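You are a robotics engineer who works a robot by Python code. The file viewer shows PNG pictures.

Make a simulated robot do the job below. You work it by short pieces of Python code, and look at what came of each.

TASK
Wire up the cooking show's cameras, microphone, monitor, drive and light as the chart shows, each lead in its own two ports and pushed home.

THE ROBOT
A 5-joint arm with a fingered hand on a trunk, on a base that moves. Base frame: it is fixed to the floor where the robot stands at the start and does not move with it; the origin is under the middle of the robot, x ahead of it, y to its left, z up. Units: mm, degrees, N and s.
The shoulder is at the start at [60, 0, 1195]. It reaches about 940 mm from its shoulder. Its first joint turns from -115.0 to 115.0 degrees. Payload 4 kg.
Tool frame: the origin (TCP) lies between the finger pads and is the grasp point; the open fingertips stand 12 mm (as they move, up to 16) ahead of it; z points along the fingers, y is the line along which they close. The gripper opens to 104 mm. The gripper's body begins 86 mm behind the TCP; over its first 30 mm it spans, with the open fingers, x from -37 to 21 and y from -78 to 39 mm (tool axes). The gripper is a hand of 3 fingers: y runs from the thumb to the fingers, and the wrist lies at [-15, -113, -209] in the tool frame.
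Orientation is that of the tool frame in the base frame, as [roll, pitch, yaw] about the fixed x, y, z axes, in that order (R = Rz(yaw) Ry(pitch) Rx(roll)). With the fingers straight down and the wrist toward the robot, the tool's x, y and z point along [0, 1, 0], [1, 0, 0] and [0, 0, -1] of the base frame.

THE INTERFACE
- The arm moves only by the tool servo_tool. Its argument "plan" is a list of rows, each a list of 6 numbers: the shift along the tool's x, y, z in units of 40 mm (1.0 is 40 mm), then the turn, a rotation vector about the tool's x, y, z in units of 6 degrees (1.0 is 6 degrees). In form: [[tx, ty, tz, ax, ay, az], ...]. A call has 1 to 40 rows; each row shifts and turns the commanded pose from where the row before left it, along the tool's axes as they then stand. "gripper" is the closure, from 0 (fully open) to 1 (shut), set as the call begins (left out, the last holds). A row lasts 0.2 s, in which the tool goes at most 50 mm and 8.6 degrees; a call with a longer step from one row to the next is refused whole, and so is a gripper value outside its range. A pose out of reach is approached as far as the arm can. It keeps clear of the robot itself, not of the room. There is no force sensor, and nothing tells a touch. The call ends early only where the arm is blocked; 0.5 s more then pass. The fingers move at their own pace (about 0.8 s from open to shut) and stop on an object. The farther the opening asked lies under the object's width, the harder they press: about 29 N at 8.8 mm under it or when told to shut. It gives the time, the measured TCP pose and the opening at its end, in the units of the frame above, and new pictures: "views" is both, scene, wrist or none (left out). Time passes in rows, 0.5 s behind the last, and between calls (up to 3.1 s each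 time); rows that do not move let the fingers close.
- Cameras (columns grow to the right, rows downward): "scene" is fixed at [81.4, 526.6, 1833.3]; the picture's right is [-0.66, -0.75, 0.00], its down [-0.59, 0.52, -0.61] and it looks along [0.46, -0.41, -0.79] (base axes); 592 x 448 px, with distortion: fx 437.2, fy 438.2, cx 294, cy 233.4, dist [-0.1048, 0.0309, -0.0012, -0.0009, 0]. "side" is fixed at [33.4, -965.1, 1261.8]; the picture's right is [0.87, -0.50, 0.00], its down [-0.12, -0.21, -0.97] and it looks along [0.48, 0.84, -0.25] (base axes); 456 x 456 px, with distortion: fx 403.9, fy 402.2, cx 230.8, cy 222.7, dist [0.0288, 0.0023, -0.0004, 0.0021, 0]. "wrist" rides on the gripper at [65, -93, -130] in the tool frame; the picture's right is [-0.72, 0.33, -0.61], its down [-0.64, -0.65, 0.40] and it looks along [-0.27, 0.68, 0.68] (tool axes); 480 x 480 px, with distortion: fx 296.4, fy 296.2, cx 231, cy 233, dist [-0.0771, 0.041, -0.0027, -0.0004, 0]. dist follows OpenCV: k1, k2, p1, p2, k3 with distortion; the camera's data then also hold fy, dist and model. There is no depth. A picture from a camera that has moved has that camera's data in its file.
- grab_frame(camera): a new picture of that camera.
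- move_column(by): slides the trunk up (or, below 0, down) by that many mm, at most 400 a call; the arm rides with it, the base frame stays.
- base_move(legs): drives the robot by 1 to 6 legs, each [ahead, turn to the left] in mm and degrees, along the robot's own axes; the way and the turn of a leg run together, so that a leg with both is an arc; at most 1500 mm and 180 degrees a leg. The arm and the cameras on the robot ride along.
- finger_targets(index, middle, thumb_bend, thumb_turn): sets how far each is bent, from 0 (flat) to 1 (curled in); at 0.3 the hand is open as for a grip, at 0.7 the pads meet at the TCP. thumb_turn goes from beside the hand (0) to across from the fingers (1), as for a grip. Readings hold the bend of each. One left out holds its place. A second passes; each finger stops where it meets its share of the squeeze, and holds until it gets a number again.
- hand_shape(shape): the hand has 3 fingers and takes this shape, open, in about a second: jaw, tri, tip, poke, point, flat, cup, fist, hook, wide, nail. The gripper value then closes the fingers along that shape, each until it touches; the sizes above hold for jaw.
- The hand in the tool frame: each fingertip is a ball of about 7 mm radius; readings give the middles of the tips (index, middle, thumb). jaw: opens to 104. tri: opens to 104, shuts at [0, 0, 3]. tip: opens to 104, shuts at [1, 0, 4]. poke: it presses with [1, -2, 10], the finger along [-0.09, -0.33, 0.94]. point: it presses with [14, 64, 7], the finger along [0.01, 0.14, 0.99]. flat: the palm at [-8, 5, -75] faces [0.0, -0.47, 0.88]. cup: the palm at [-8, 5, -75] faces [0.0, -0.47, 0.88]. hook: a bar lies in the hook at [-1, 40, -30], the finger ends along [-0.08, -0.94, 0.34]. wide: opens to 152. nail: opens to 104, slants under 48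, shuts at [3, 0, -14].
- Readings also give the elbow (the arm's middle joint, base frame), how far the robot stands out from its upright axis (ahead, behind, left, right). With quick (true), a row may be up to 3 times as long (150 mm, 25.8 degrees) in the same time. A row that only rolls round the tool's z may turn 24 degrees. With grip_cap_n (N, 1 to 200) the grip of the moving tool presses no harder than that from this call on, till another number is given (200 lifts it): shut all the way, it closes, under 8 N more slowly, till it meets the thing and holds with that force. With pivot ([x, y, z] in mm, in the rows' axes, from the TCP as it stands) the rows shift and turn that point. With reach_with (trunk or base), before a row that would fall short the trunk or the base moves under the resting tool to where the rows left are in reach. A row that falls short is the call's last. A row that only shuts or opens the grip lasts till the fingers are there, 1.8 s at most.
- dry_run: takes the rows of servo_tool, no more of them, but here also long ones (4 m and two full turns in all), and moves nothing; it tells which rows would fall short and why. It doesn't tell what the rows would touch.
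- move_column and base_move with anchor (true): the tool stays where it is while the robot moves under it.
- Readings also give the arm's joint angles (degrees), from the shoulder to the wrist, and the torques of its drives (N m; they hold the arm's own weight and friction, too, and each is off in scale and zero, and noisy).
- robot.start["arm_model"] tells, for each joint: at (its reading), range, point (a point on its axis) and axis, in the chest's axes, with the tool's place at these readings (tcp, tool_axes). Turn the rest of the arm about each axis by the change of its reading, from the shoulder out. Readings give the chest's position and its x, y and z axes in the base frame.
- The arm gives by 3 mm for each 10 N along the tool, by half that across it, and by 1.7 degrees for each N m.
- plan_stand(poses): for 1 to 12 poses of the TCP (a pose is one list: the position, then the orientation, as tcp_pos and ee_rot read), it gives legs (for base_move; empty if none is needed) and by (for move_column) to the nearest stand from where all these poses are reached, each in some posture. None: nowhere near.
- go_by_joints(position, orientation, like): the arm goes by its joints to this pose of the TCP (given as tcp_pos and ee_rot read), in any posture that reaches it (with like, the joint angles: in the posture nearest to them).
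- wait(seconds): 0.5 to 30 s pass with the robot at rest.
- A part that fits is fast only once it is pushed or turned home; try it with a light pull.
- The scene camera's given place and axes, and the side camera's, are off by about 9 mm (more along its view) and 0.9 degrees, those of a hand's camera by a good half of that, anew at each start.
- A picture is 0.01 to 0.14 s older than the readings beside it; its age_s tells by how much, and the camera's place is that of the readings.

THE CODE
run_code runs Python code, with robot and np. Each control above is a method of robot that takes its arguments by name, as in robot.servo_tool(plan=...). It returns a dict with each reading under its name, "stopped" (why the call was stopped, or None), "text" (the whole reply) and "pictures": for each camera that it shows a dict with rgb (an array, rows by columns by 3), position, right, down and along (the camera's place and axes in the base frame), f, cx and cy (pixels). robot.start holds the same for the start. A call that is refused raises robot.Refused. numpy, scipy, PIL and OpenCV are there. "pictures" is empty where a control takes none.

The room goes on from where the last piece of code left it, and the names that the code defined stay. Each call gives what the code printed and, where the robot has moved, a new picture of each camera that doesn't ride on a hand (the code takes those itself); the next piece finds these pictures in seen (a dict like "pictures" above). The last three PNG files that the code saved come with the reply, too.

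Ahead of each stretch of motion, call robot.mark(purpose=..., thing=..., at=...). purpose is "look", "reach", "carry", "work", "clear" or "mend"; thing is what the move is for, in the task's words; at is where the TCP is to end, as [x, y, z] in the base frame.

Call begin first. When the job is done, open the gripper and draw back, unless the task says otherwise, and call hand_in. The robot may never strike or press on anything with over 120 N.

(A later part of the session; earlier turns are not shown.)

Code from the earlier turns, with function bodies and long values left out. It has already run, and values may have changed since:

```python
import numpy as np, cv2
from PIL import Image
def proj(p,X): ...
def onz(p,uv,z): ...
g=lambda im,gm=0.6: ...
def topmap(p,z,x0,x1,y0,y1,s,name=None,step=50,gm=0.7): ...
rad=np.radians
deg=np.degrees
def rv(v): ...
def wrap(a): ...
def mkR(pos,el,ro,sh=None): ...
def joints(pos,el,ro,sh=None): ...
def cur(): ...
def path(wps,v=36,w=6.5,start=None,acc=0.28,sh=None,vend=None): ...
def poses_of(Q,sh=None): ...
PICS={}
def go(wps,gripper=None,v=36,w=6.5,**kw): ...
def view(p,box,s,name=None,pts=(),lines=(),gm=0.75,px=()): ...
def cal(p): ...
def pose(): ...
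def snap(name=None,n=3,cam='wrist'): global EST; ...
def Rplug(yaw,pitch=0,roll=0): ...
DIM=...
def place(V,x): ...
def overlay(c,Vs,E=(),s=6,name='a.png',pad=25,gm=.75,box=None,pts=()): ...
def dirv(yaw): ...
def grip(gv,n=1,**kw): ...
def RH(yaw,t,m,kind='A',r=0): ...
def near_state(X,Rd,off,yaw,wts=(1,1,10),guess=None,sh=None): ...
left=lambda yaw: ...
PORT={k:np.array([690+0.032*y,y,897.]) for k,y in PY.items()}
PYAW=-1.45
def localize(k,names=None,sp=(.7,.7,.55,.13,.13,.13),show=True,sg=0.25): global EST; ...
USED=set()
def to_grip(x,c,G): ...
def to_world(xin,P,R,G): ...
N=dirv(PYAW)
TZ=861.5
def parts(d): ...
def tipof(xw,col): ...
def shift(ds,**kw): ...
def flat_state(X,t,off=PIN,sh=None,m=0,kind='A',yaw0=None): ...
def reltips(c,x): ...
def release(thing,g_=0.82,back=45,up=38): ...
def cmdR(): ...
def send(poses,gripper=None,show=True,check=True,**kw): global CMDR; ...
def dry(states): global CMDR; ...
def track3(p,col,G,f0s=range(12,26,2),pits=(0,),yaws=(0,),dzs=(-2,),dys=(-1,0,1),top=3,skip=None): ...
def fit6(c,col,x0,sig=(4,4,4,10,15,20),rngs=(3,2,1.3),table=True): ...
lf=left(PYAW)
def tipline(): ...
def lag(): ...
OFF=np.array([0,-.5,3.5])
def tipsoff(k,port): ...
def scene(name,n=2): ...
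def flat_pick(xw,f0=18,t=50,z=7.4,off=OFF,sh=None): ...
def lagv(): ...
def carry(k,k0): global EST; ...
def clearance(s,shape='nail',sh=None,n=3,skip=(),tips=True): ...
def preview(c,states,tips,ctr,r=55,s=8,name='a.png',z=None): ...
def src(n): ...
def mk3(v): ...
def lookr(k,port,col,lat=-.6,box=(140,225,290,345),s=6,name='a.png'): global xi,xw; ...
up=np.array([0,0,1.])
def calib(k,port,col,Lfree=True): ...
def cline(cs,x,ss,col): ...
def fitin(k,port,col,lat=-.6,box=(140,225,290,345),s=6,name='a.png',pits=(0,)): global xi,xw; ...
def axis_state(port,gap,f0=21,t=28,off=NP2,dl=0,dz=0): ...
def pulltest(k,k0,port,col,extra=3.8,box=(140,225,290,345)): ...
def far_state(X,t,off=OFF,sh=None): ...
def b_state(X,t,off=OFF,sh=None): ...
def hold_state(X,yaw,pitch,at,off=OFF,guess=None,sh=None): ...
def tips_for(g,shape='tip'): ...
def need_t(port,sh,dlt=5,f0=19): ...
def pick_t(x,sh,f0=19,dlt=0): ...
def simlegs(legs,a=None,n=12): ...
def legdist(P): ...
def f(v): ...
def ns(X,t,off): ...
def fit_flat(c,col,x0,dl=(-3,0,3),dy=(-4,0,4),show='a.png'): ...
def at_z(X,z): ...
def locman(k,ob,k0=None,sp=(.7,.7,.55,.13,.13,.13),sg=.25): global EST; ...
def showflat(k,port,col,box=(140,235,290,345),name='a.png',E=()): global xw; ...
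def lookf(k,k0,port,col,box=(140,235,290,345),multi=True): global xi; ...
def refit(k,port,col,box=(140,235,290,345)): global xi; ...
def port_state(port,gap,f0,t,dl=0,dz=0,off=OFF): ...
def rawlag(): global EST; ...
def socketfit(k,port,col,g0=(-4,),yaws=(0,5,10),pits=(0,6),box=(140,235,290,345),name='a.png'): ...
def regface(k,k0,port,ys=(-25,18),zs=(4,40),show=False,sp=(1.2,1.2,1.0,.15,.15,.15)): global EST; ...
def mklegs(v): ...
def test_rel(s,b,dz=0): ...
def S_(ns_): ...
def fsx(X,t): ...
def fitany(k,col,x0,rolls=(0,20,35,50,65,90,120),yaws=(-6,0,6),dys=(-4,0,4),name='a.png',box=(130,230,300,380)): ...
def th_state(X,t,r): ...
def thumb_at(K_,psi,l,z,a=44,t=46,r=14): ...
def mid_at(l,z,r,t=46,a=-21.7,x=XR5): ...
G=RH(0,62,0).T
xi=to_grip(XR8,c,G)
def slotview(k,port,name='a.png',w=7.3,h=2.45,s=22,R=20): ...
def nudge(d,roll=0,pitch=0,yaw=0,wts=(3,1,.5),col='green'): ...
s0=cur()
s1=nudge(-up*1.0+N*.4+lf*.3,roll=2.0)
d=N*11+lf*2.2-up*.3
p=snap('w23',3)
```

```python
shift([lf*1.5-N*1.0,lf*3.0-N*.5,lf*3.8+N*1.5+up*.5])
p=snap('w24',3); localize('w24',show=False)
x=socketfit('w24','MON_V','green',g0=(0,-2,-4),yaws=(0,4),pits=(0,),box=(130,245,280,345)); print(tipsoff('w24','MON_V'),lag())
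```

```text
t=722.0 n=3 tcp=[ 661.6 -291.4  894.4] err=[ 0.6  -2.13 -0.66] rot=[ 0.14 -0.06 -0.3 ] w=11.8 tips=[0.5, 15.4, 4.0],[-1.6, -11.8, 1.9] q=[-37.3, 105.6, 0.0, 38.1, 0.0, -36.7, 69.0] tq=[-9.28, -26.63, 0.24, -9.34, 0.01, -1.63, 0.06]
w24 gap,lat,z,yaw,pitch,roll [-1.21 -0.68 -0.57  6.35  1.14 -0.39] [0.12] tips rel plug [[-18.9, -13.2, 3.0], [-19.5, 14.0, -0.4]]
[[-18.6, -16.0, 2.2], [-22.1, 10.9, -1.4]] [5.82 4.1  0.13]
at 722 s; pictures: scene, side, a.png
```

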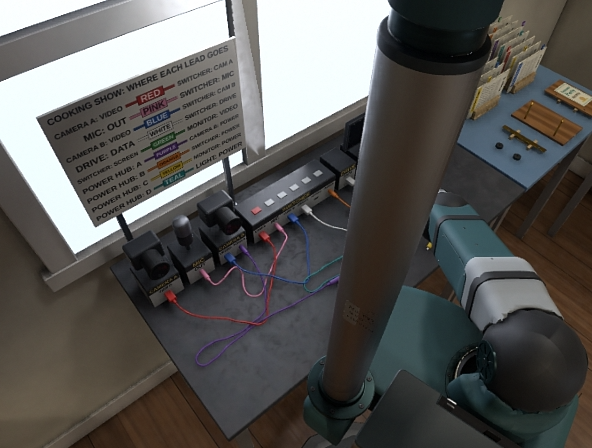

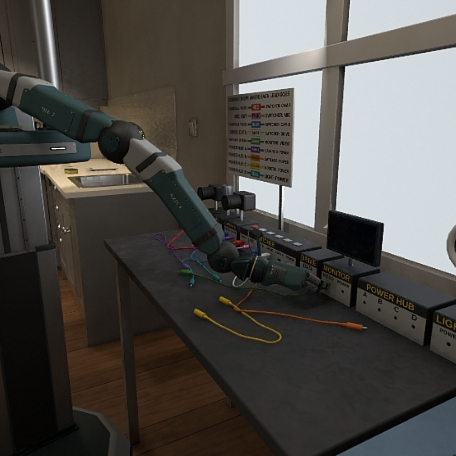

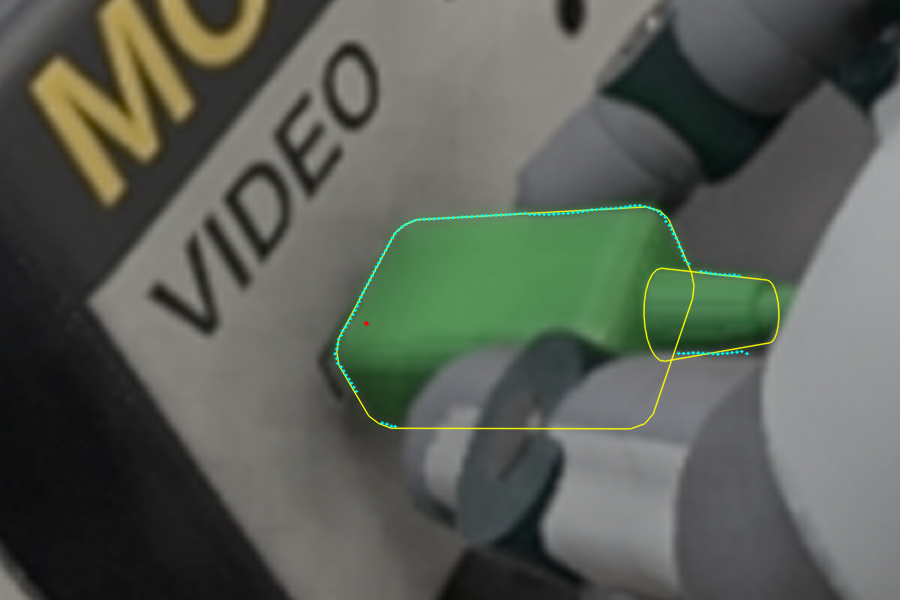

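```python
s0=cur()+np.r_[lagv(),0,0]
send(poses_of([s0+np.r_[lf*1.3,0,0],s0+np.r_[lf*2.6+N*.5,0,0],s0+np.r_[lf*3+N*1.2,0,0]])) if False else None
print(rawlag()@np.array([N,lf,up]).T)
shift([lf*1.3,lf*2.6+N*.5,lf*3+N*1.2])
p=snap('w25',3); localize('w25',show=False)
x=socketfit('w25','MON_V','green',g0=(0,-2),yaws=(0,4),pits=(0,),box=(130,245,280,345)); print(tipsoff('w25','MON_V'),lag())
```

```text
[6.04 3.27 0.69]
t=722.8 n=3 tcp=[ 662.2 -291.5  896.2] err=[-0.88 -2.27  1.26] rot=[ 0.22 -0.1  -0.1 ] w=11.8 tips=[0.5, 15.4, 4.0],[-0.3, -12.1, 1.7] q=[-37.4, 105.5, 0.0, 38.2, 0.0, -36.7, 69.1] tq=[-9.83, -24.62, 0.25, -8.01, -0.01, -1.26, 0.0]
w25 gap,lat,z,yaw,pitch,roll [-0.35  0.03 -0.17  3.75 -1.36 -0.44] [0.08] tips rel plug [[-18.3, -13.5, 2.5], [-19.7, 14.0, 0.4]]
[[-17.7, -14.6, 2.8], [-20.9, 12.7, 0.6]] [ 6.42  6.   -0.99]
at 723 s; pictures: scene, side, a.png
```

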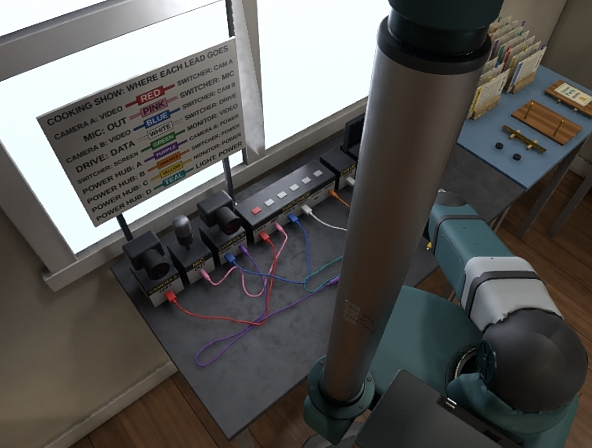

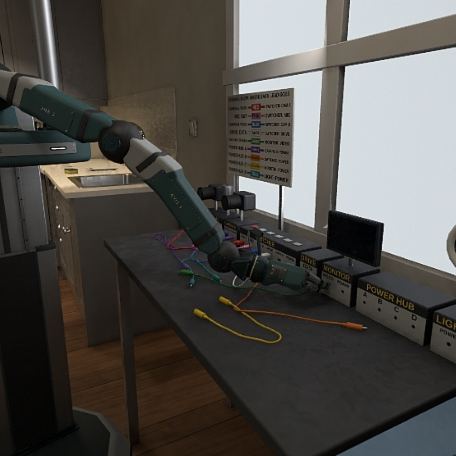

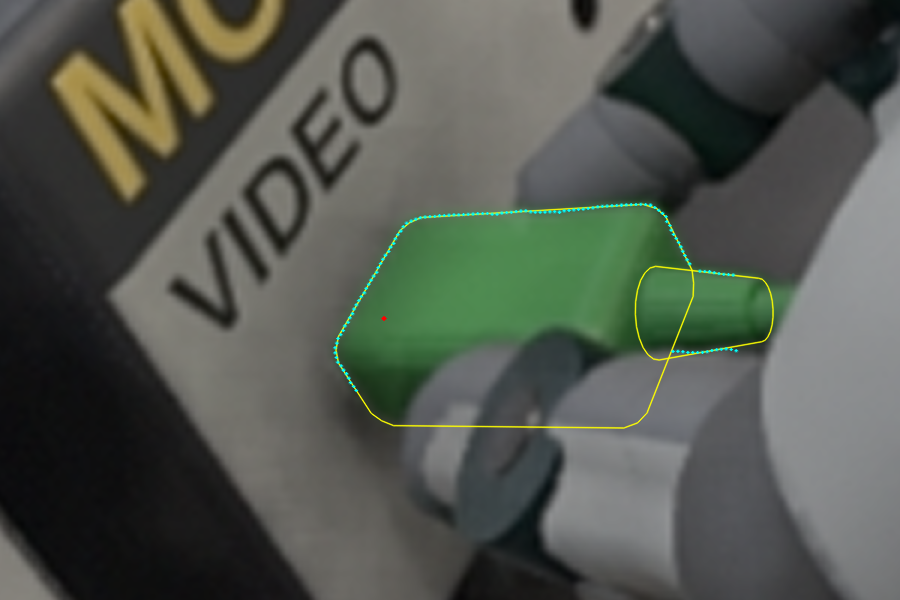

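```python
robot.mark(purpose='work',thing='green lead',at=[float(v) for v in cur()[:3]-N*4])
L_=lagv()-lf*1.0; shift([-L_*.6,-L_-N*2,-L_-N*4])
p=snap('w26',3); localize('w26',show=False)
x=socketfit('w26','MON_V','green',g0=(0,-2,-4),yaws=(0,4),pits=(0,),box=(130,245,280,345)); print(tipsoff('w26','MON_V'),lag())
```

```text
t=723.7 n=3 tcp=[ 660.7 -291.5  895.7] err=[ 8.54  4.06 -0.97] rot=[0.01 0.06 0.53] w=11.4 tips=[1.1, 14.0, 4.2],[0.7, -13.0, 2.8] q=[-37.0, 104.8, 0.0, 39.6, 0.0, -37.4, 69.2] tq=[2.52, -22.28, 0.31, -6.2, -0.02, -1.25, 0.05]
w26 gap,lat,z,yaw,pitch,roll [-0.07 -0.03 -0.14  4.52 -1.63 -0.01] [0.05] tips rel plug [[-20.2, -12.6, 2.8], [-20.1, 14.3, 0.6]]
[[-19.1, -14.2, 3.3], [-21.2, 12.7, 1.0]] [-2.67  1.86 -0.02]
at 724 s; pictures: scene, side, a.png
```

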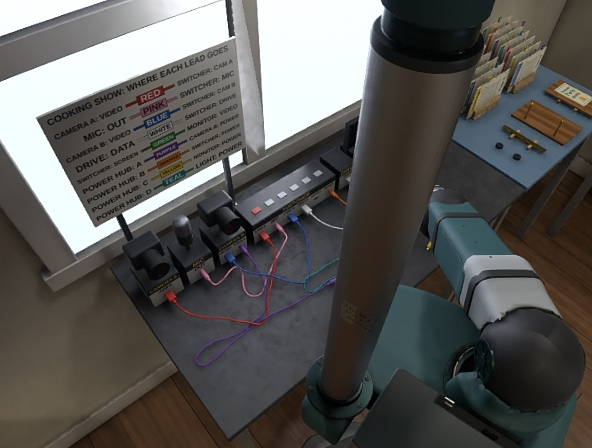

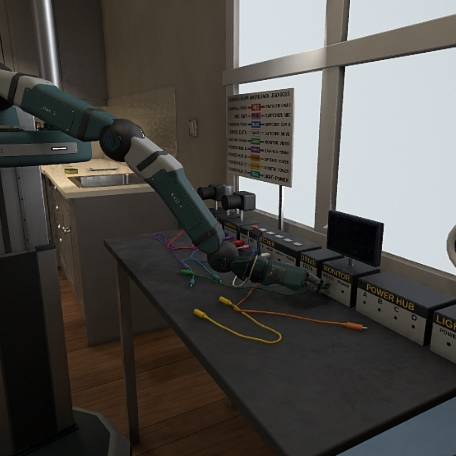

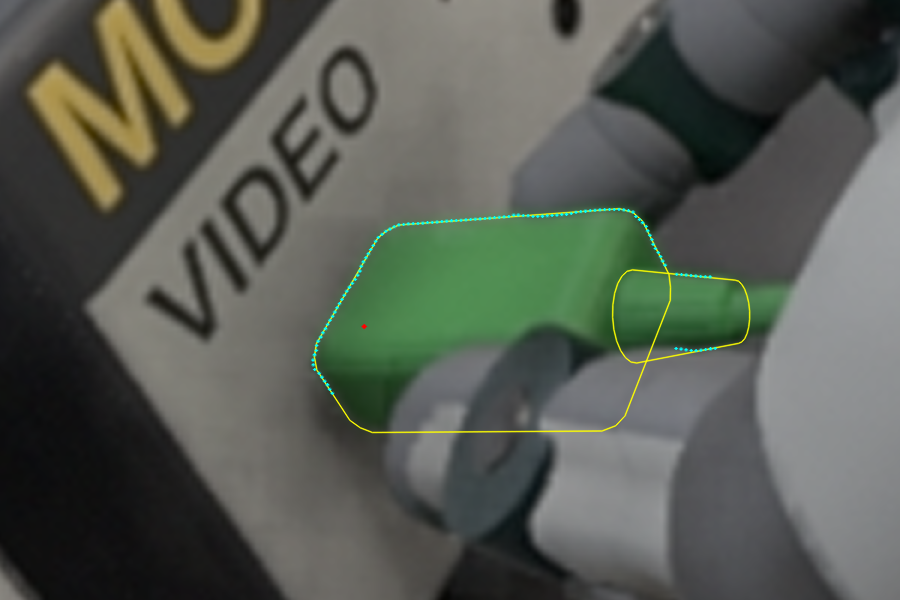

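```python
USED.add('MON_V') if isinstance(USED,set) else USED.append('MON_V')
ps=snap('sd410',6,'side'); view(ps,(160,240,330,345),6,name='a.png',gm=.6)
cs=scene('s410',4); view(cs,(280,170,460,330),5,name='b.png',gm=.6)
```

```text
at 724 s; pictures: a.png, b.png
```

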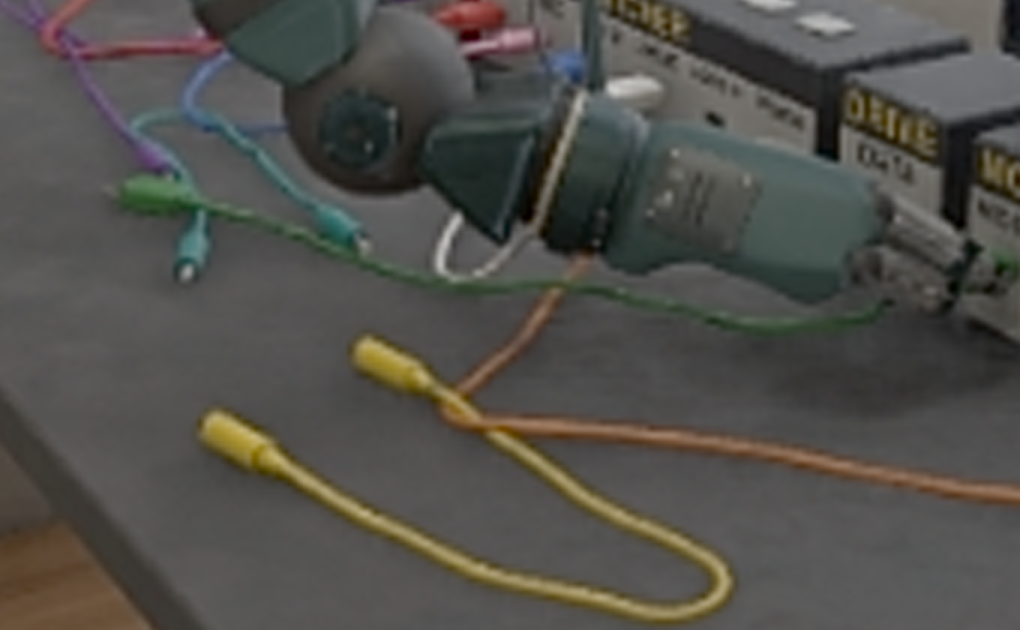

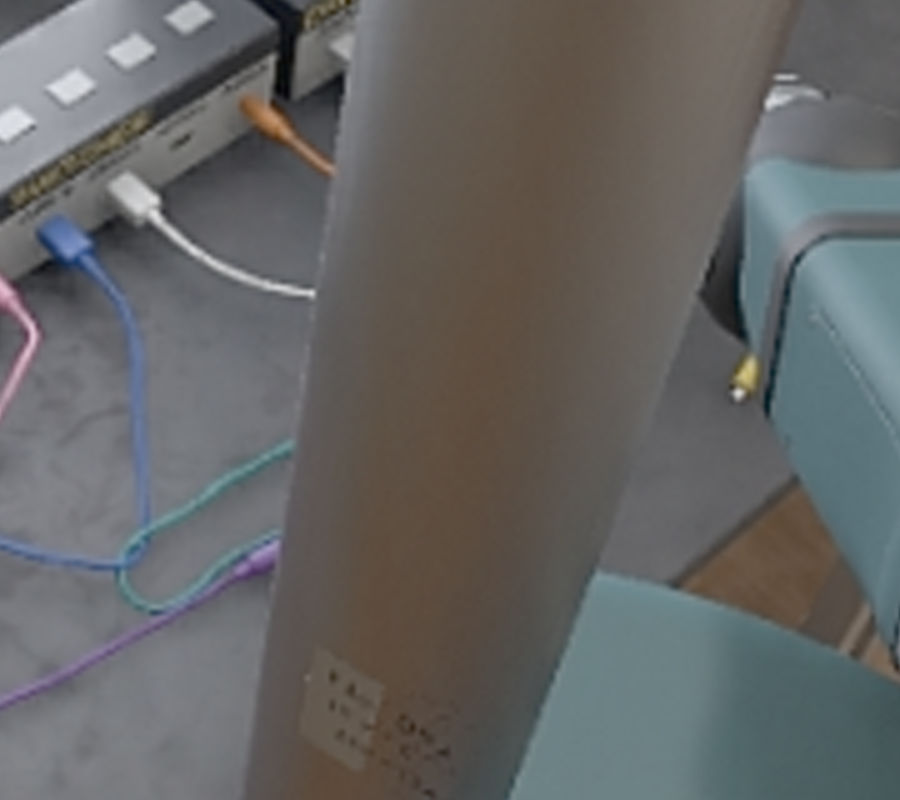

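```python
def sidepx(u,v,z=6,box=(160,240),s=6): return onz(ps,(box[0]+u/s-.5,box[1]+v/s-.5),TZ+z)
ref=np.array([421,-78,0])-sidepx(186,268); ref[2]=0; print(ref)
for nm,uv in dict(front=(120,192),rear=(180,196),tail=(200,204),T1=(358,240),T1r=(320,212),pur=(165,165),purr=(140,150),Y1=(360,345),Y1r=(420,378),Y2=(207,420),Y2r=(262,453)).items(): print(nm,sidepx(*uv)+ref)
```

```text
[ 7.76 27.51  0.  ]
front [431.47  16.32 867.5 ]
rear [452.74  -1.66 867.5 ]
tail [456.38 -15.01 867.5 ]
T1 [497.1  -86.74 867.5 ]
T1r [497.98 -50.03 867.5 ]
pur [463.04  37.96 867.5 ]
purr [461.07  62.32 867.5 ]
Y1 [ 447.55 -180.15  867.5 ]
Y1r [ 453.09 -216.77  867.5 ]
Y2 [ 369.9  -208.64  867.5 ]
Y2r [ 375.78 -241.23  867.5 ]
at 724 s; pictures: none, as the robot has not moved
```

```python
H=fsx([432,5,TZ+62],-42); print(joints(H[:3],H[3],H[4]).round(0),flat_state(np.array([432,5,TZ+62]),-42,off=OFF)[1],clearance(H,'tip'))
P_=fsx([432,0,TZ+8.5],-50); print(joints(P_[:3],P_[3],P_[4]).round(0),flat_state(np.array([432,0,TZ+8.5]),-50,off=OFF)[1],clearance(P_,'tip',tips=False))
s0=cur(); zt=pose()[1][:,2]
W=[s0+np.r_[-zt*14-N*4+up*3,0,0],s0+np.r_[-zt*40-N*25+up*22,0,0],fsx([500,-150,TZ+95],20),H]
Q=path(W); print(len(Q),np.array([joints(q[:3],q[3],q[4]) for q in Q])[:,5].min(),min(clearance(q,'tip',n=1,skip=('MON_V',))[0] for q in Q)); print(dry(Q))
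```

```text
[-55.  69. 129. -72. -56. 364.] 108.18950846683943 [(54, 'idxtip', 'table'), (55, 'thtip', 'table'), (61, 'idxDIP', 'table')]
[-55.  83. 120. -82. -63. 411.] 111.9643408919025 [(10, 'thIP', 'table'), (18, 'idxPIP', 'table'), (23, 'cam', 'table')]
30 364.2931552061157 (17, 'idxtip', 'boxes')
every row is in reach
at 724 s; pictures: scene, side
```

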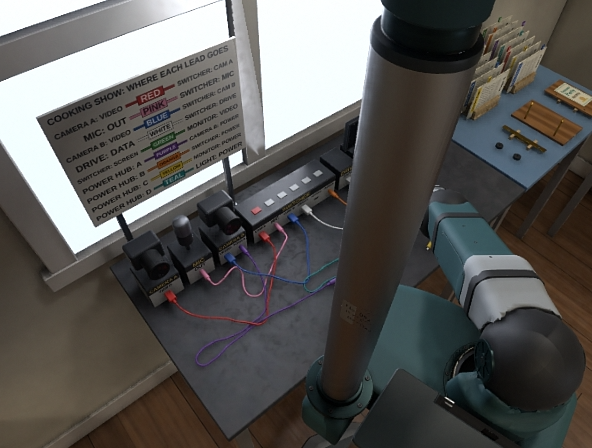

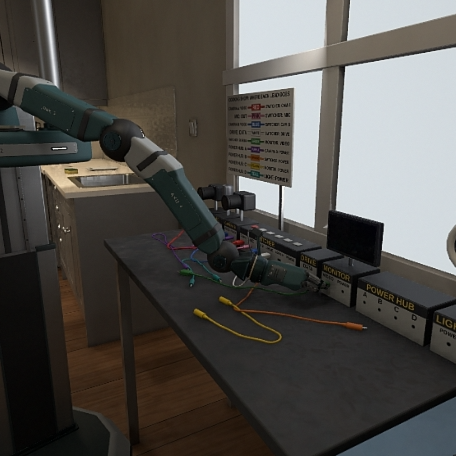

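```python
w=release('green lead',g_=.745,back=25,up=40)
s0=cur(); zt=pose()[1][:,2]
W=[s0+np.r_[-zt*14-N*4+up*3,0,0],s0+np.r_[-zt*40-N*25+up*22,0,0],fsx([500,-150,TZ+95],20),H]
Q=path(W); P_all=poses_of(Q)
robot.mark(purpose='reach',thing='green lead',at=[float(v) for v in H[:3]])
send(P_all)
p=snap('x1',3); c=cal(p)
Image.fromarray(g(p['rgb'])).resize((960,960),Image.LANCZOS).save('a.png')
topmap(c,TZ+4,370,600,-150,130,4,name='b.png',step=20);
```

```text
t=731.5 n=30 tcp=[431.5   7.  924.5] err=[-0.24 -0.38 -1.6 ] rot=[-0.26 -0.16  0.21] w=26.8 tips=[1.3, 21.0, 3.3],[0.0, -20.9, 3.0] q=[-55.2, 69.3, 0.0, 129.0, 0.0, -72.1, -56.4] tq=[-0.48, -16.38, 0.03, 0.38, 0.01, -0.87, 0.1]
at 732 s; pictures: scene, side, a.png, b.png
```

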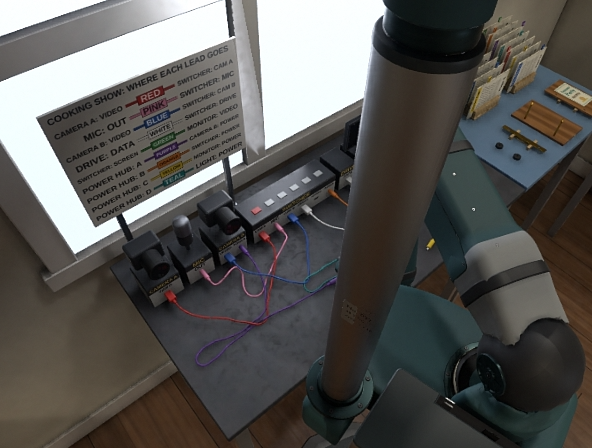

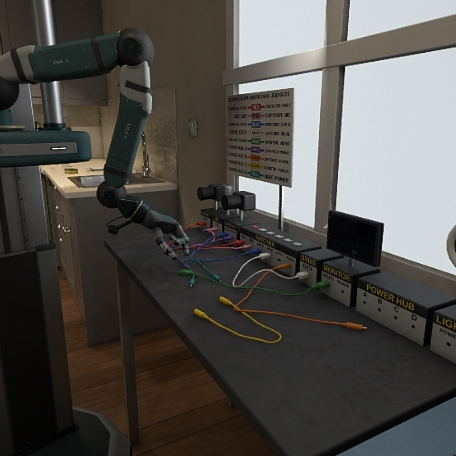

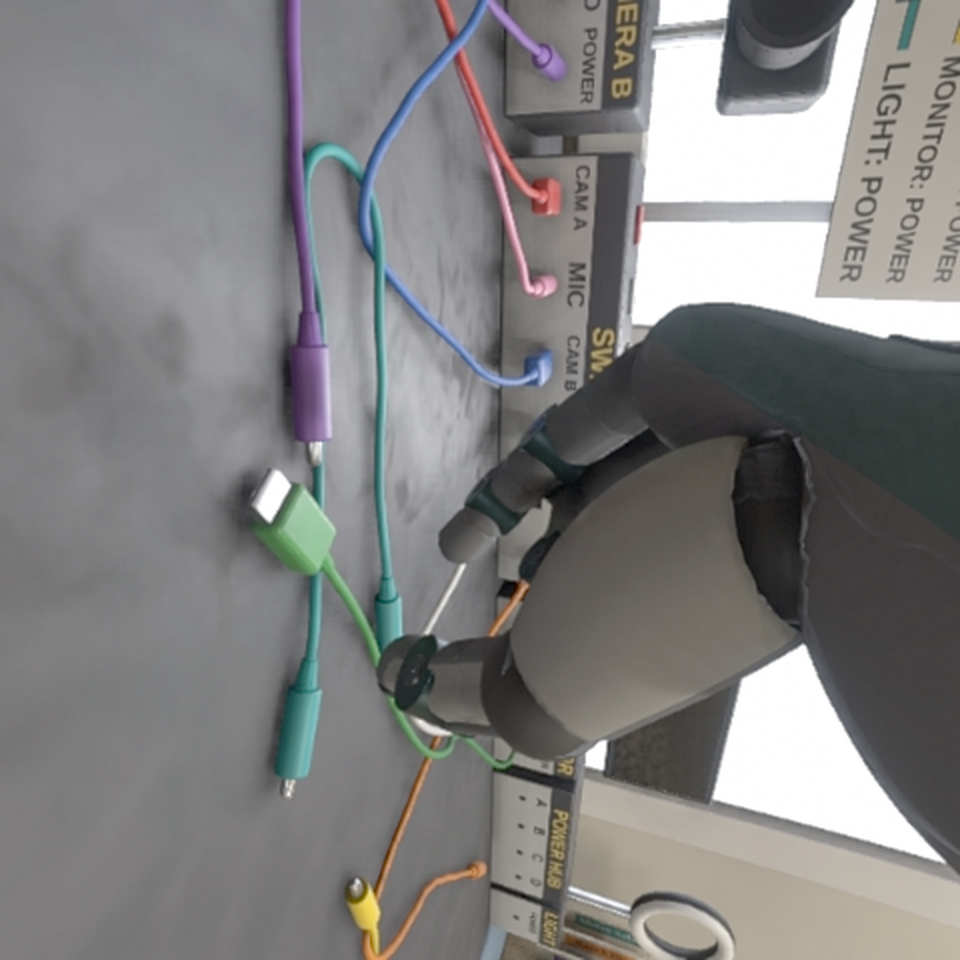

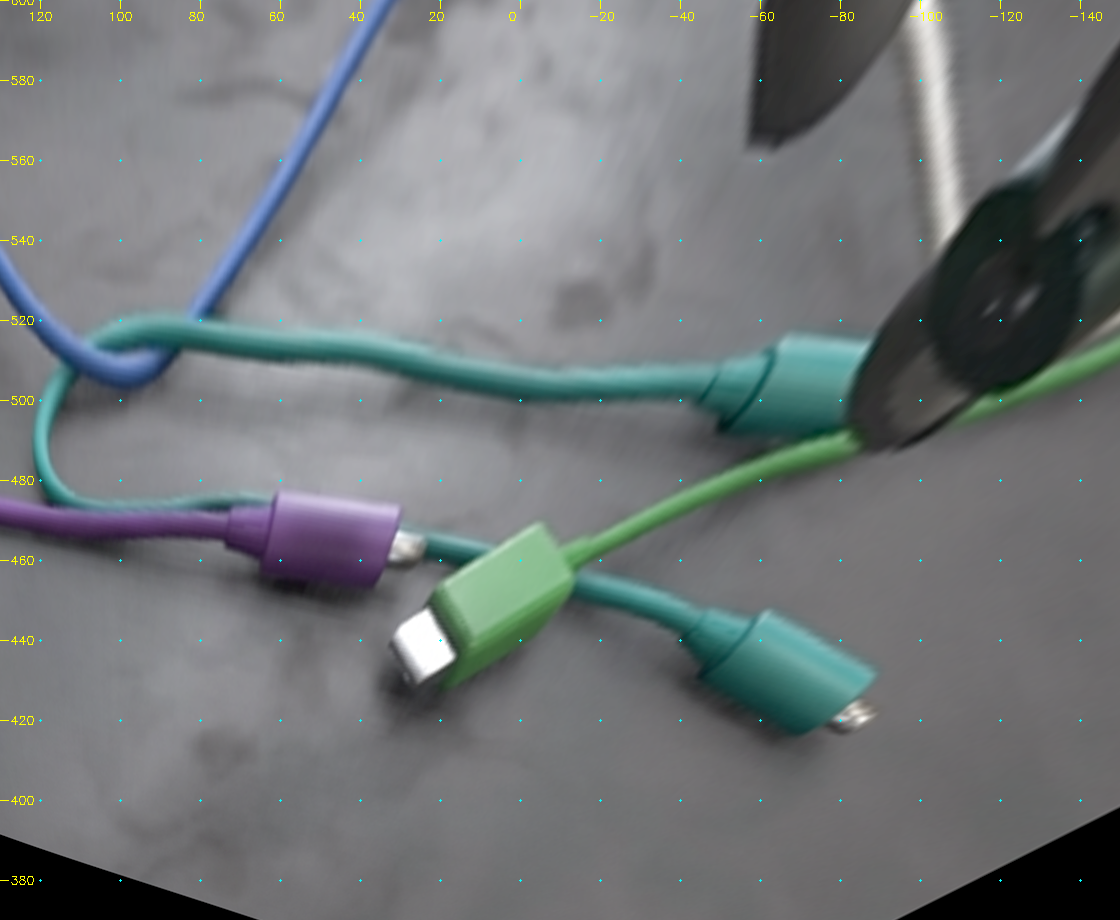

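```python
XG=fit_flat(c,'green',[436,17,120],show='a.png')
x6=fit6(c,'green',XG); print(x6[0],x6[3])
for t_ in (-40,-45,-50): print(t_,flat_pick(XG,14,t_,10)[1])
xg=XG.copy(); xg[:3]+=left(XG[3])*2.5
sP,yP=flat_pick(xg,13,-45,10)
preview(c,[sP],tips_for(.745),XG[:2]+[10,-5],r=50,s=8,name='b.png',z=TZ+7)
```

```text
plug [437.21  22.15 867.35 121.78   0.     0.  ] [0.24] tips [-16.03  -7.49  53.24  -7.08  33.45  54.29] tipline yaw 109.4
[438.38  21.56 866.19 121.13  -1.1   -0.79] 39.18626596041143
-40 108.25593439245702
-45 111.32342046702108
-50 113.9228532764619
at 732 s; pictures: a.png, b.png
```

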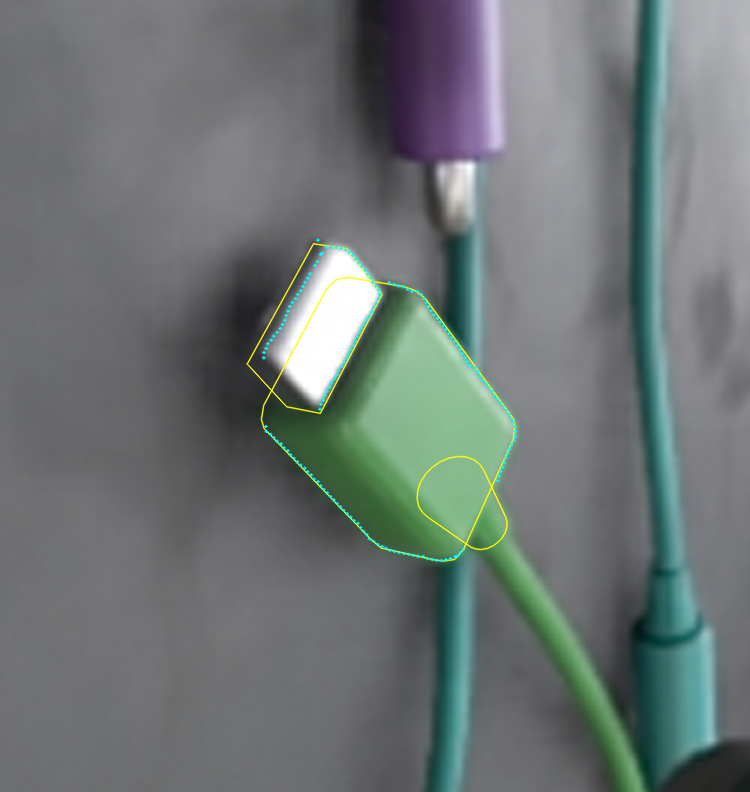

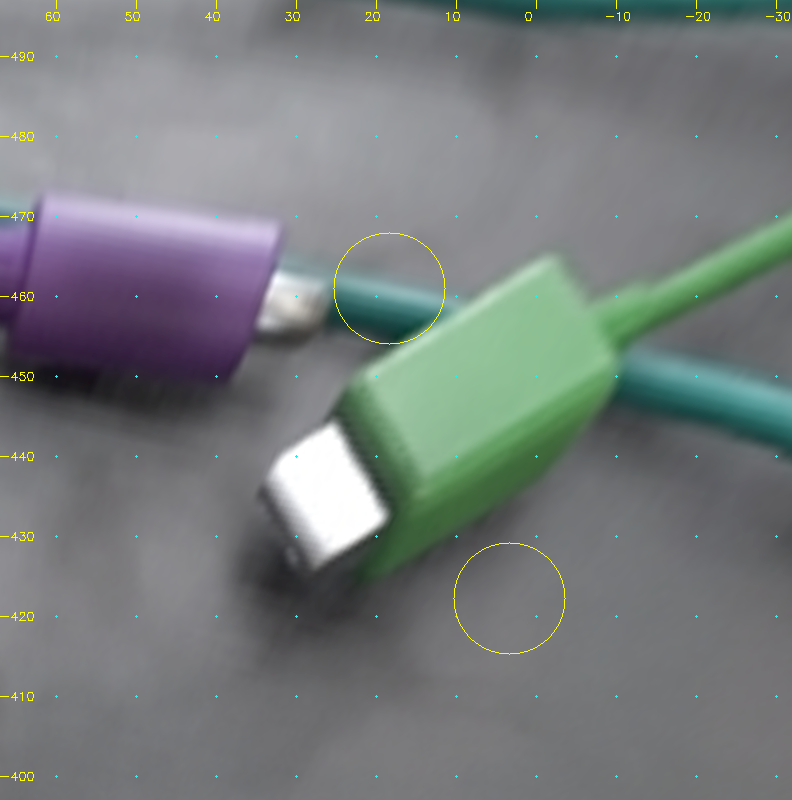

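```python
seenb=[]
for k,p_ in PICS.items():
    if isinstance(p_,dict) and 'st' in p_:
        b=tuple(np.round(p_['st']['robot x, y, heading']).astype(int))+(int(round(p_['st']['chest position'][2],-1)),)
        if not seenb or np.abs(np.array(b)-seenb[-1][1]).max()>12: seenb.append((k,np.array(b),p_['st']['time']))
for s_ in seenb: print(s_)
for shx,shy in ((-5,459),(30,500),(55,520),(70,540)):
  for z in (1200,1100):
    sh_=np.array([shx,shy,z,-78.6]); o=[]
    for t_ in (50,58,65):
        s,y=flat_state(PORT['SW_SCREEN']-N*17,t_,off=OFF,sh=sh_); o.append((t_,round(PYAW-y,1),joints(s[:3],s[3],s[4],sh_)[5].round()))
    print(shx,shy,z,o,round(legdist(np.array([[shx-12,shy+59]]))))
```

```text
('a1', array([   2,    2,    0, 1190]), 4.6)
('a2', array([  -4,   -1,   32, 1190]), 10.0)
('a3', array([  -4,   -1,   32, 1320]), 12.5)
('a0', array([   2,    2,    0, 1190]), 0.0)
('a5', array([  -4,   -1,   32, 1320]), 18.1)
('c1', array([   5, -270,  -28, 1320]), 80.5)
('e1', array([   9,  -76,  -44, 1320]), 109.9)
('k1', array([  11,  216,  -51, 1320]), 196.9)
('k2', array([  11,  216,  -51, 1470]), 222.7)
('m1', array([  23,  394,  -18, 1470]), 282.9)
('m7', array([  23,  394,  -18, 1320]), 313.5)
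('m11', array([  23,  394,  -18, 1240]), 326.7)
('o1', array([  16,  563,  -41, 1240]), 358.7)
('p1', array([ 187,  890,  -49, 1240]), 395.7)
('q1', array([  14,  277,  -20, 1240]), 449.4)
('r1', array([  14,  277,  -20, 1470]), 486.4)
('r4', array([  14,  277,  -20, 1240]), 504.2)
('t6', array([ 142,  741,  -85, 1240]), 566.2)
('u1', array([ 142,  741,  -85, 1140]), 595.0)
('v5', array([ 132,  880,  -85, 1140]), 634.6)
('w1', array([  34,  256,  -79, 1420]), 668.9)
('w5', array([  34,  256,  -78, 1350]), 681.2)
-5 459 1200 [(50, np.float64(-4.2), np.float64(694.0)), (58, np.float64(-1.3), np.float64(688.0)), (65, np.float64(0.6), np.float64(687.0))] 389
-5 459 1100 [(50, np.float64(-4.2), np.float64(675.0)), (58, np.float64(-1.3), np.float64(665.0)), (65, np.float64(0.6), np.float64(660.0))] 389
30 500 1200 [(50, np.float64(-0.7), np.float64(694.0)), (58, np.float64(2.3), np.float64(688.0)), (65, np.float64(4.1), np.float64(687.0))] 364
30 500 1100 [(50, np.float64(-0.7), np.float64(675.0)), (58, np.float64(2.3), np.float64(665.0)), (65, np.float64(4.1), np.float64(660.0))] 364
55 520 1200 [(50, np.float64(1.4), np.float64(690.0)), (58, np.float64(4.4), np.float64(684.0)), (65, np.float64(6.2), np.float64(683.0))] 346
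55 520 1100 [(50, np.float64(1.4), np.float64(671.0)), (58, np.float64(4.4), np.float64(661.0)), (65, np.float64(6.2), np.float64(656.0))] 346
70 540 1200 [(50, np.float64(3.1), np.float64(694.0)), (58, np.float64(6.0), np.float64(688.0)), (65, np.float64(7.8), np.float64(686.0))] 340
70 540 1100 [(50, np.float64(3.1), np.float64(674.0)), (58, np.float64(6.0), np.float64(665.0)), (65, np.float64(7.8), np.float64(660.0))] 340
at 732 s; pictures: none, as the robot has not moved
```

```python
G=RH(0,-45,0).T
XGa=XG.copy(); XGa[:2]=(XG[:2]+x6[0][:2])/2
xg=XGa.copy(); xg[:3]+=left(XG[3])*2.3
sP,yP=flat_pick(xg,15.5,-45,9.2)
robot.mark(purpose='reach',thing='green lead',at=[float(v) for v in sP[:3]])
go([sP+[0,0,17,0,0]],v=22)
p=snap('x2',3); c=cal(p)
XGb=fit_flat(c,'green',XGa[[0,1,3]],show='a.png'); print(fit6(c,'green',XGb)[0])
```

```text
t=732.9 n=5 tcp=[442.8  11.5 891.9] err=[-0.78  1.55  1.73] rot=[ 0.29 -0.19 -0.07] w=26.8 tips=[1.3, 21.0, 3.3],[0.0, -20.9, 3.0] q=[-56.4, 76.3, 0.0, 122.7, 0.0, -74.7, -58.6] tq=[-0.56, -17.39, 0.22, 0.44, -0.02, -0.81, 0.15]
plug [439.15  20.65 867.35 122.48   0.     0.  ] [0.13] tips [-15.77 -18.63  21.1   -8.02  22.56  22.04] tipline yaw 111.8
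[439.23  21.81 866.6  120.27  -2.43   0.46]
at 733 s; pictures: scene, side, a.png
```

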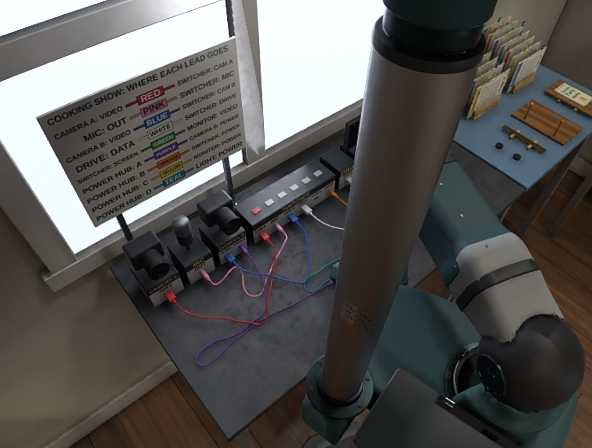

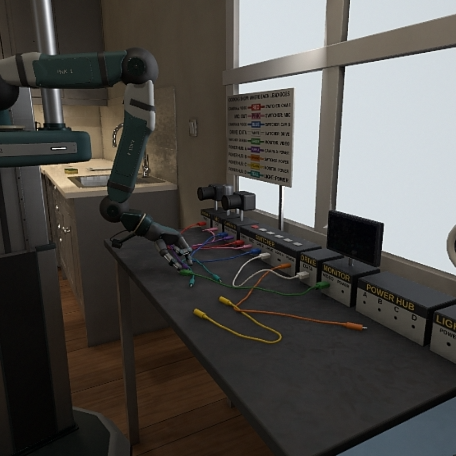

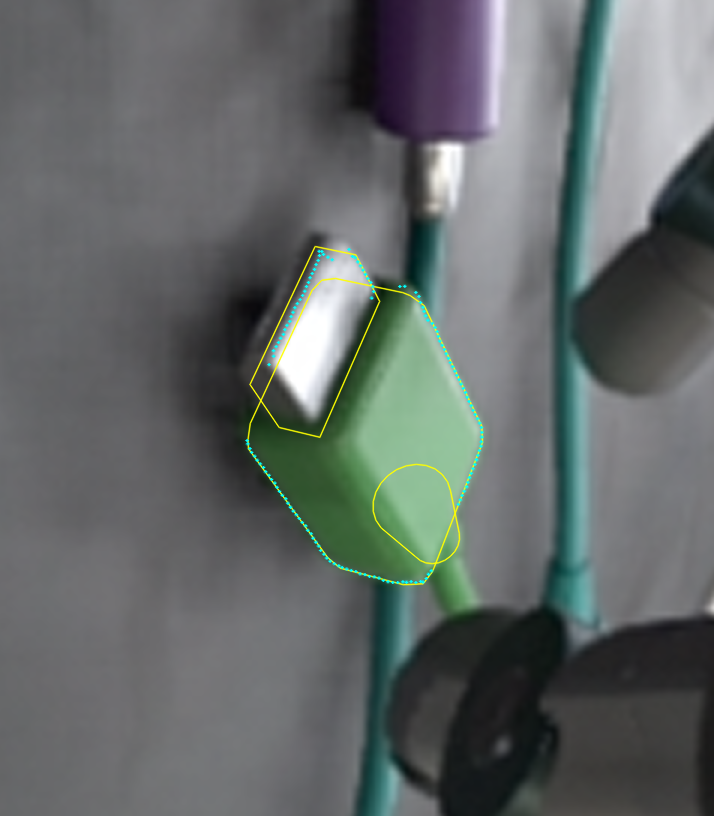

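```python
d=left(121)*0.7-dirv(121)*3.3
s0=cur()
go([s0+np.r_[d[:2]*.85,-8,0,0],s0+np.r_[d[:2],-18.2,0,0]],v=14)
grip(1.0,1,grip_cap_n=4)
p=snap('x3',2); c=cal(p)
print(tipline(),[ (c['P']+c['R']@t_-[0,0,TZ]).round(1) for t_ in c['tips'][[0,2]]])
xw=fit_flat(c,'green',[438,21,118],dy=(-6,-2,2),show='a.png'); xw=fit6(c,'green',xw)[0]; print(xw,reltips(c,xw))
```

```text
t=734.2 n=5 tcp=[445.4   8.2 873.4] err=[ 1.1   0.21 -0.01] rot=[-0.11  0.17  0.24] w=26.8 tips=[1.3, 21.0, 3.3],[0.0, -20.9, 3.0] q=[-56.1, 79.3, 0.0, 119.6, 0.0, -74.5, -58.8] tq=[-0.67, -17.4, 0.25, 1.01, 0.0, -0.88, 0.15]
t=735.6 tcp=[445.5, 8.3, 873.5] w=14.4 tips=[[-0.1, 13.8, 4.2], [-9.1, -3.2, -51.8], [0.3, -15.7, 3.0]] bend=[0.63, 0.96, 0.64, 1.0] tq=[-0.26, -17.06, 0.03, 0.72, -0.02, -0.86, 0.1]
(np.float64(110.00437442568251), np.float64(1.0158666093029334), np.float64(29.527106190752903)) [array([458.8,   9.9,   9.3]), array([430.8,   0.5,   9.9])]
plug [435.53  20.34 867.35 121.76   0.     0.  ] [0.22] tips [-21.1  -14.29   3.5  -14.36  14.45   4.02] tipline yaw 108.6
[436.09  20.   867.12 119.95  -1.3   -0.05] [[-20.07 -14.62   3.73]
 [-14.24  14.32   4.25]]
at 736 s; pictures: scene, side, a.png
```

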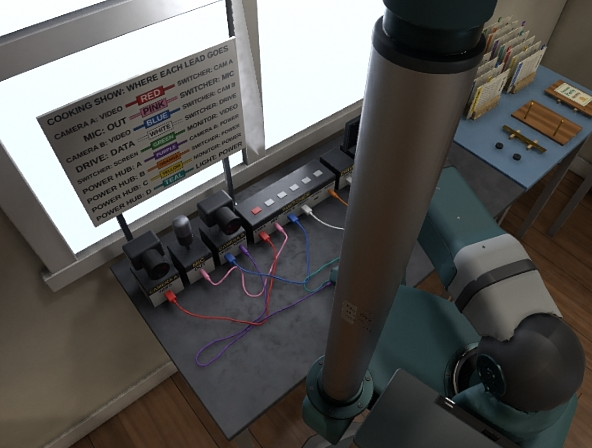

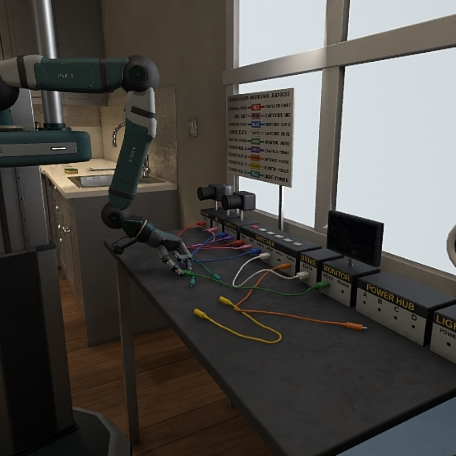

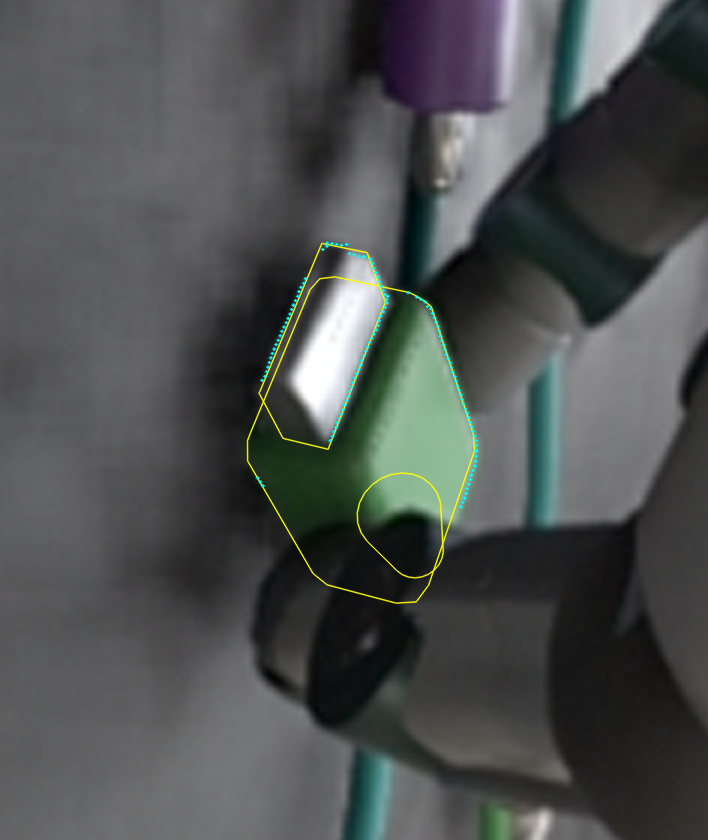

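```python
xi=to_grip(xw,c,G); print(xi)
s0=cur()
# upright hand
Xh=np.array([466,4,TZ+42]); best=None
for ro in np.arange(-90,30,2.):
    R=mkR(Xh,90,ro); yw=deg(np.arctan2(R[1,0],R[0,0]))
    if best is None or abs(wrap(yw-68))<best[0]: best=(abs(wrap(yw-68)),ro,R)
Hs=np.r_[Xh-best[2]@OFF,90,best[1]]; print(Hs,joints(Hs[:3],Hs[3],Hs[4]).round(0),to_world(xi,Hs[:3],best[2],G))
W=[s0+[1,0,14,2,0],(s0+Hs)/2+[0,0,12,0,0],Hs]
Q=path(W,v=20,w=6.5); print(len(Q),np.array([joints(q[:3],q[3],q[4]) for q in Q])[:,5].round(0)); print(dry(Q))
for q in Q[::2]:
    x=to_world(xi,q[:3],mkR(q[:3],q[3],q[4]),G); print(x.round(0),(x[:3]-Rplug(*x[3:])[:,0]*40-[0,0,TZ]).round(0))
```

```text
[14.43  3.85 -6.64  9.21 -1.43  0.06]
[468.32   3.05 905.99  90.    -4.  ] [-52.  67.  91.  23.  -4. 540.] [474.18  16.75 912.71  46.27  39.75  40.98]
17 [411. 404. 399. 400. 403. 409. 417. 427. 439. 452. 467. 483. 500. 516. 529. 537. 540.]
every row is in reach
[436.  20. 870. 120.  -1.   0.] [456. -15.  10.]
[438.  20. 887. 119.   3.   2.] [458. -15.  23.]
[443.  21. 895. 112.  14.   3.] [458. -15.  24.]
[448.  21. 900. 104.  23.   5.] [457. -14.  23.]
[454.  21. 905.  93.  31.  10.] [455. -13.  23.]
[460.  20. 909.  80.  37.  18.] [454. -11.  23.]
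[466.  19. 911.  65.  40.  28.] [453.  -9.  24.]
[472.  17. 913.  51.  40.  38.] [453.  -6.  25.]
[474.  17. 913.  46.  40.  41.] [453.  -5.  26.]
at 736 s; pictures: scene, side
```

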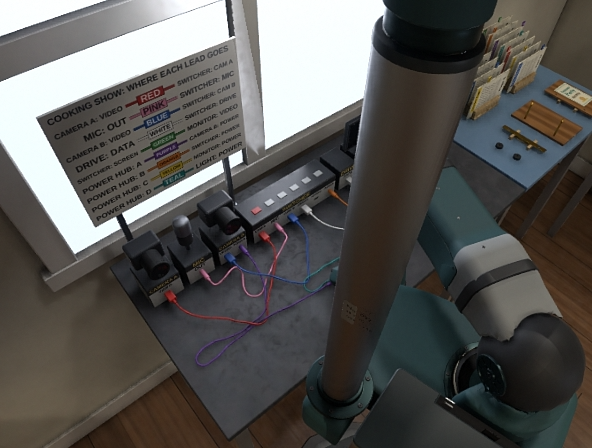

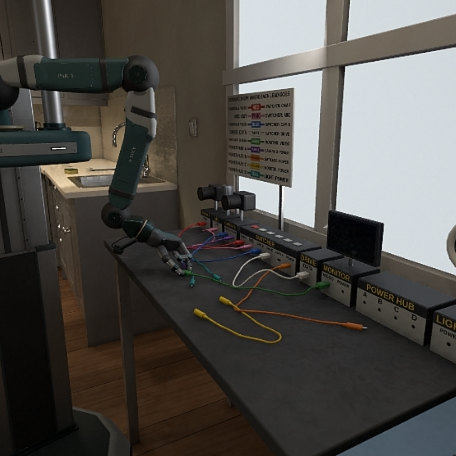

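```python
robot.mark(purpose='carry',thing='green lead',at=[float(v) for v in Hs[:3]])
send(poses_of(np.vstack([[s0+[0,0,-2.2,0,0]],[s0+[0,0,-2.2,0,0]],Q])))
p=snap('x4',2); c=cal(p)
xi,xw,E,q=track3(p,'green',G,f0s=(14,16,18),pits=(-10,-3,4),yaws=(4,10),dzs=(-4,-2))
overlay(c,[place(V,xw) for V in parts(DIM['hdmi'])],E,s=6,name='a.png',box=np.array((150,240,290,370)));
```

```text
t=740.1 n=19 tcp=[469.    2.  905.8] err=[ 0.68 -1.05 -0.19] rot=[0.   0.01 0.03] w=10.7 tips=[0.1, 14.1, 4.6],[0.2, -12.5, 2.3] q=[-52.3, 66.6, 0.0, 90.6, 0.0, 22.9, -4.1] tq=[-0.25, -21.21, 0.23, -3.56, -0.01, -0.01, 0.06]
in hand [  8.17   1.94 -11.81  21.6   -1.41  -3.01] sd [0.57 0.38 0.26 0.59 0.61 0.95] [0.25] 130 27 tips [-16.66 -11.15   7.5   -5.34  12.83  10.6 ] 
world [471.39  15.95 905.17  60.11  47.04  28.13]
at 740 s; pictures: scene, side, a.png
```

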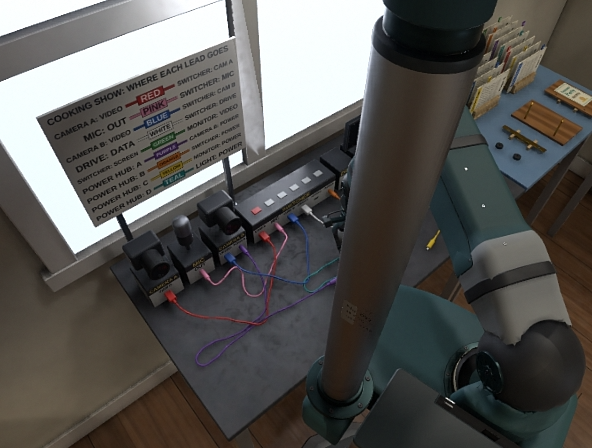

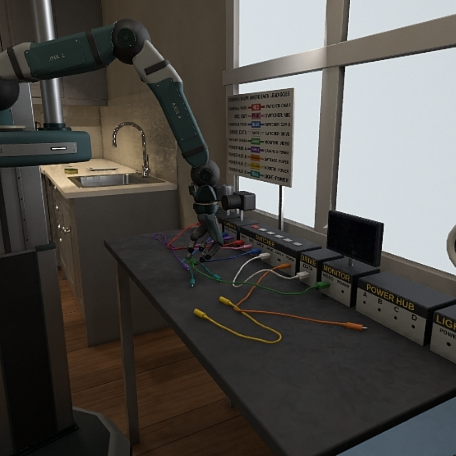

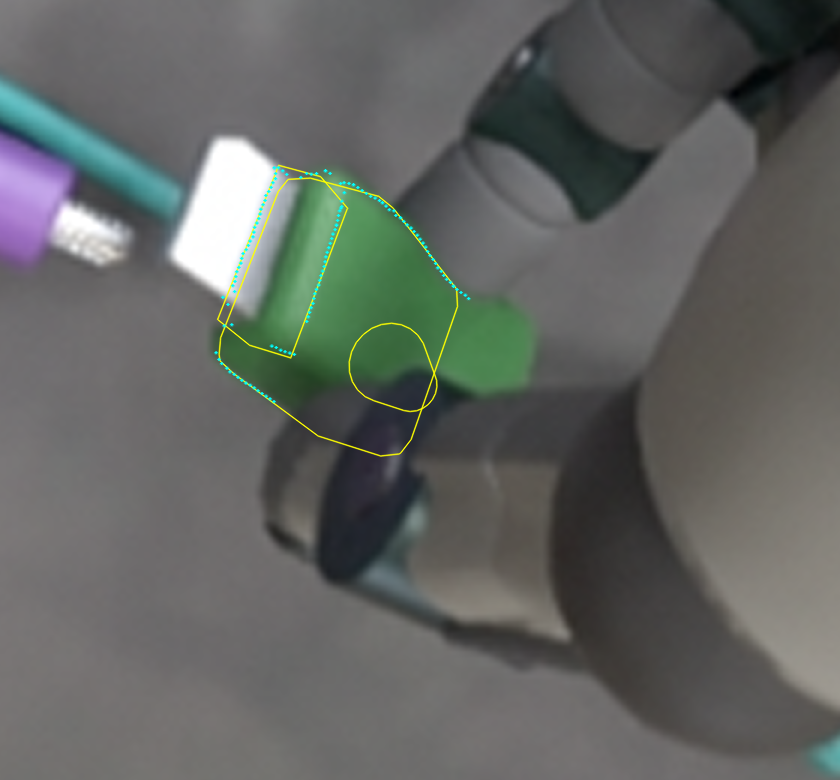

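```python
xi,xw,E,q=track3(p,'green',G,f0s=(10,13,16,19),pits=(-40,-30,-20,-10),yaws=(5,15,25,35),dzs=(-6,-3,0),top=8)
overlay(c,[place(V,xw) for V in parts(DIM['hdmi'])],E,s=6,name='a.png',box=np.array((150,240,290,370)))
ps=snap('sd411',6,'side'); view(ps,(160,220,330,325),6,name='b.png',gm=.6);
```

```text
in hand [  7.7   -0.05 -15.94   3.37 -37.86  11.09] sd [0.55 0.37 0.28 0.61 0.5  0.96] [0.31] 176 40 tips [-16.97 -12.6    5.31 -15.35  13.98   3.39] 
world [472.02  18.48 901.37  65.68   7.21  46.03]
at 741 s; pictures: a.png, b.png
```

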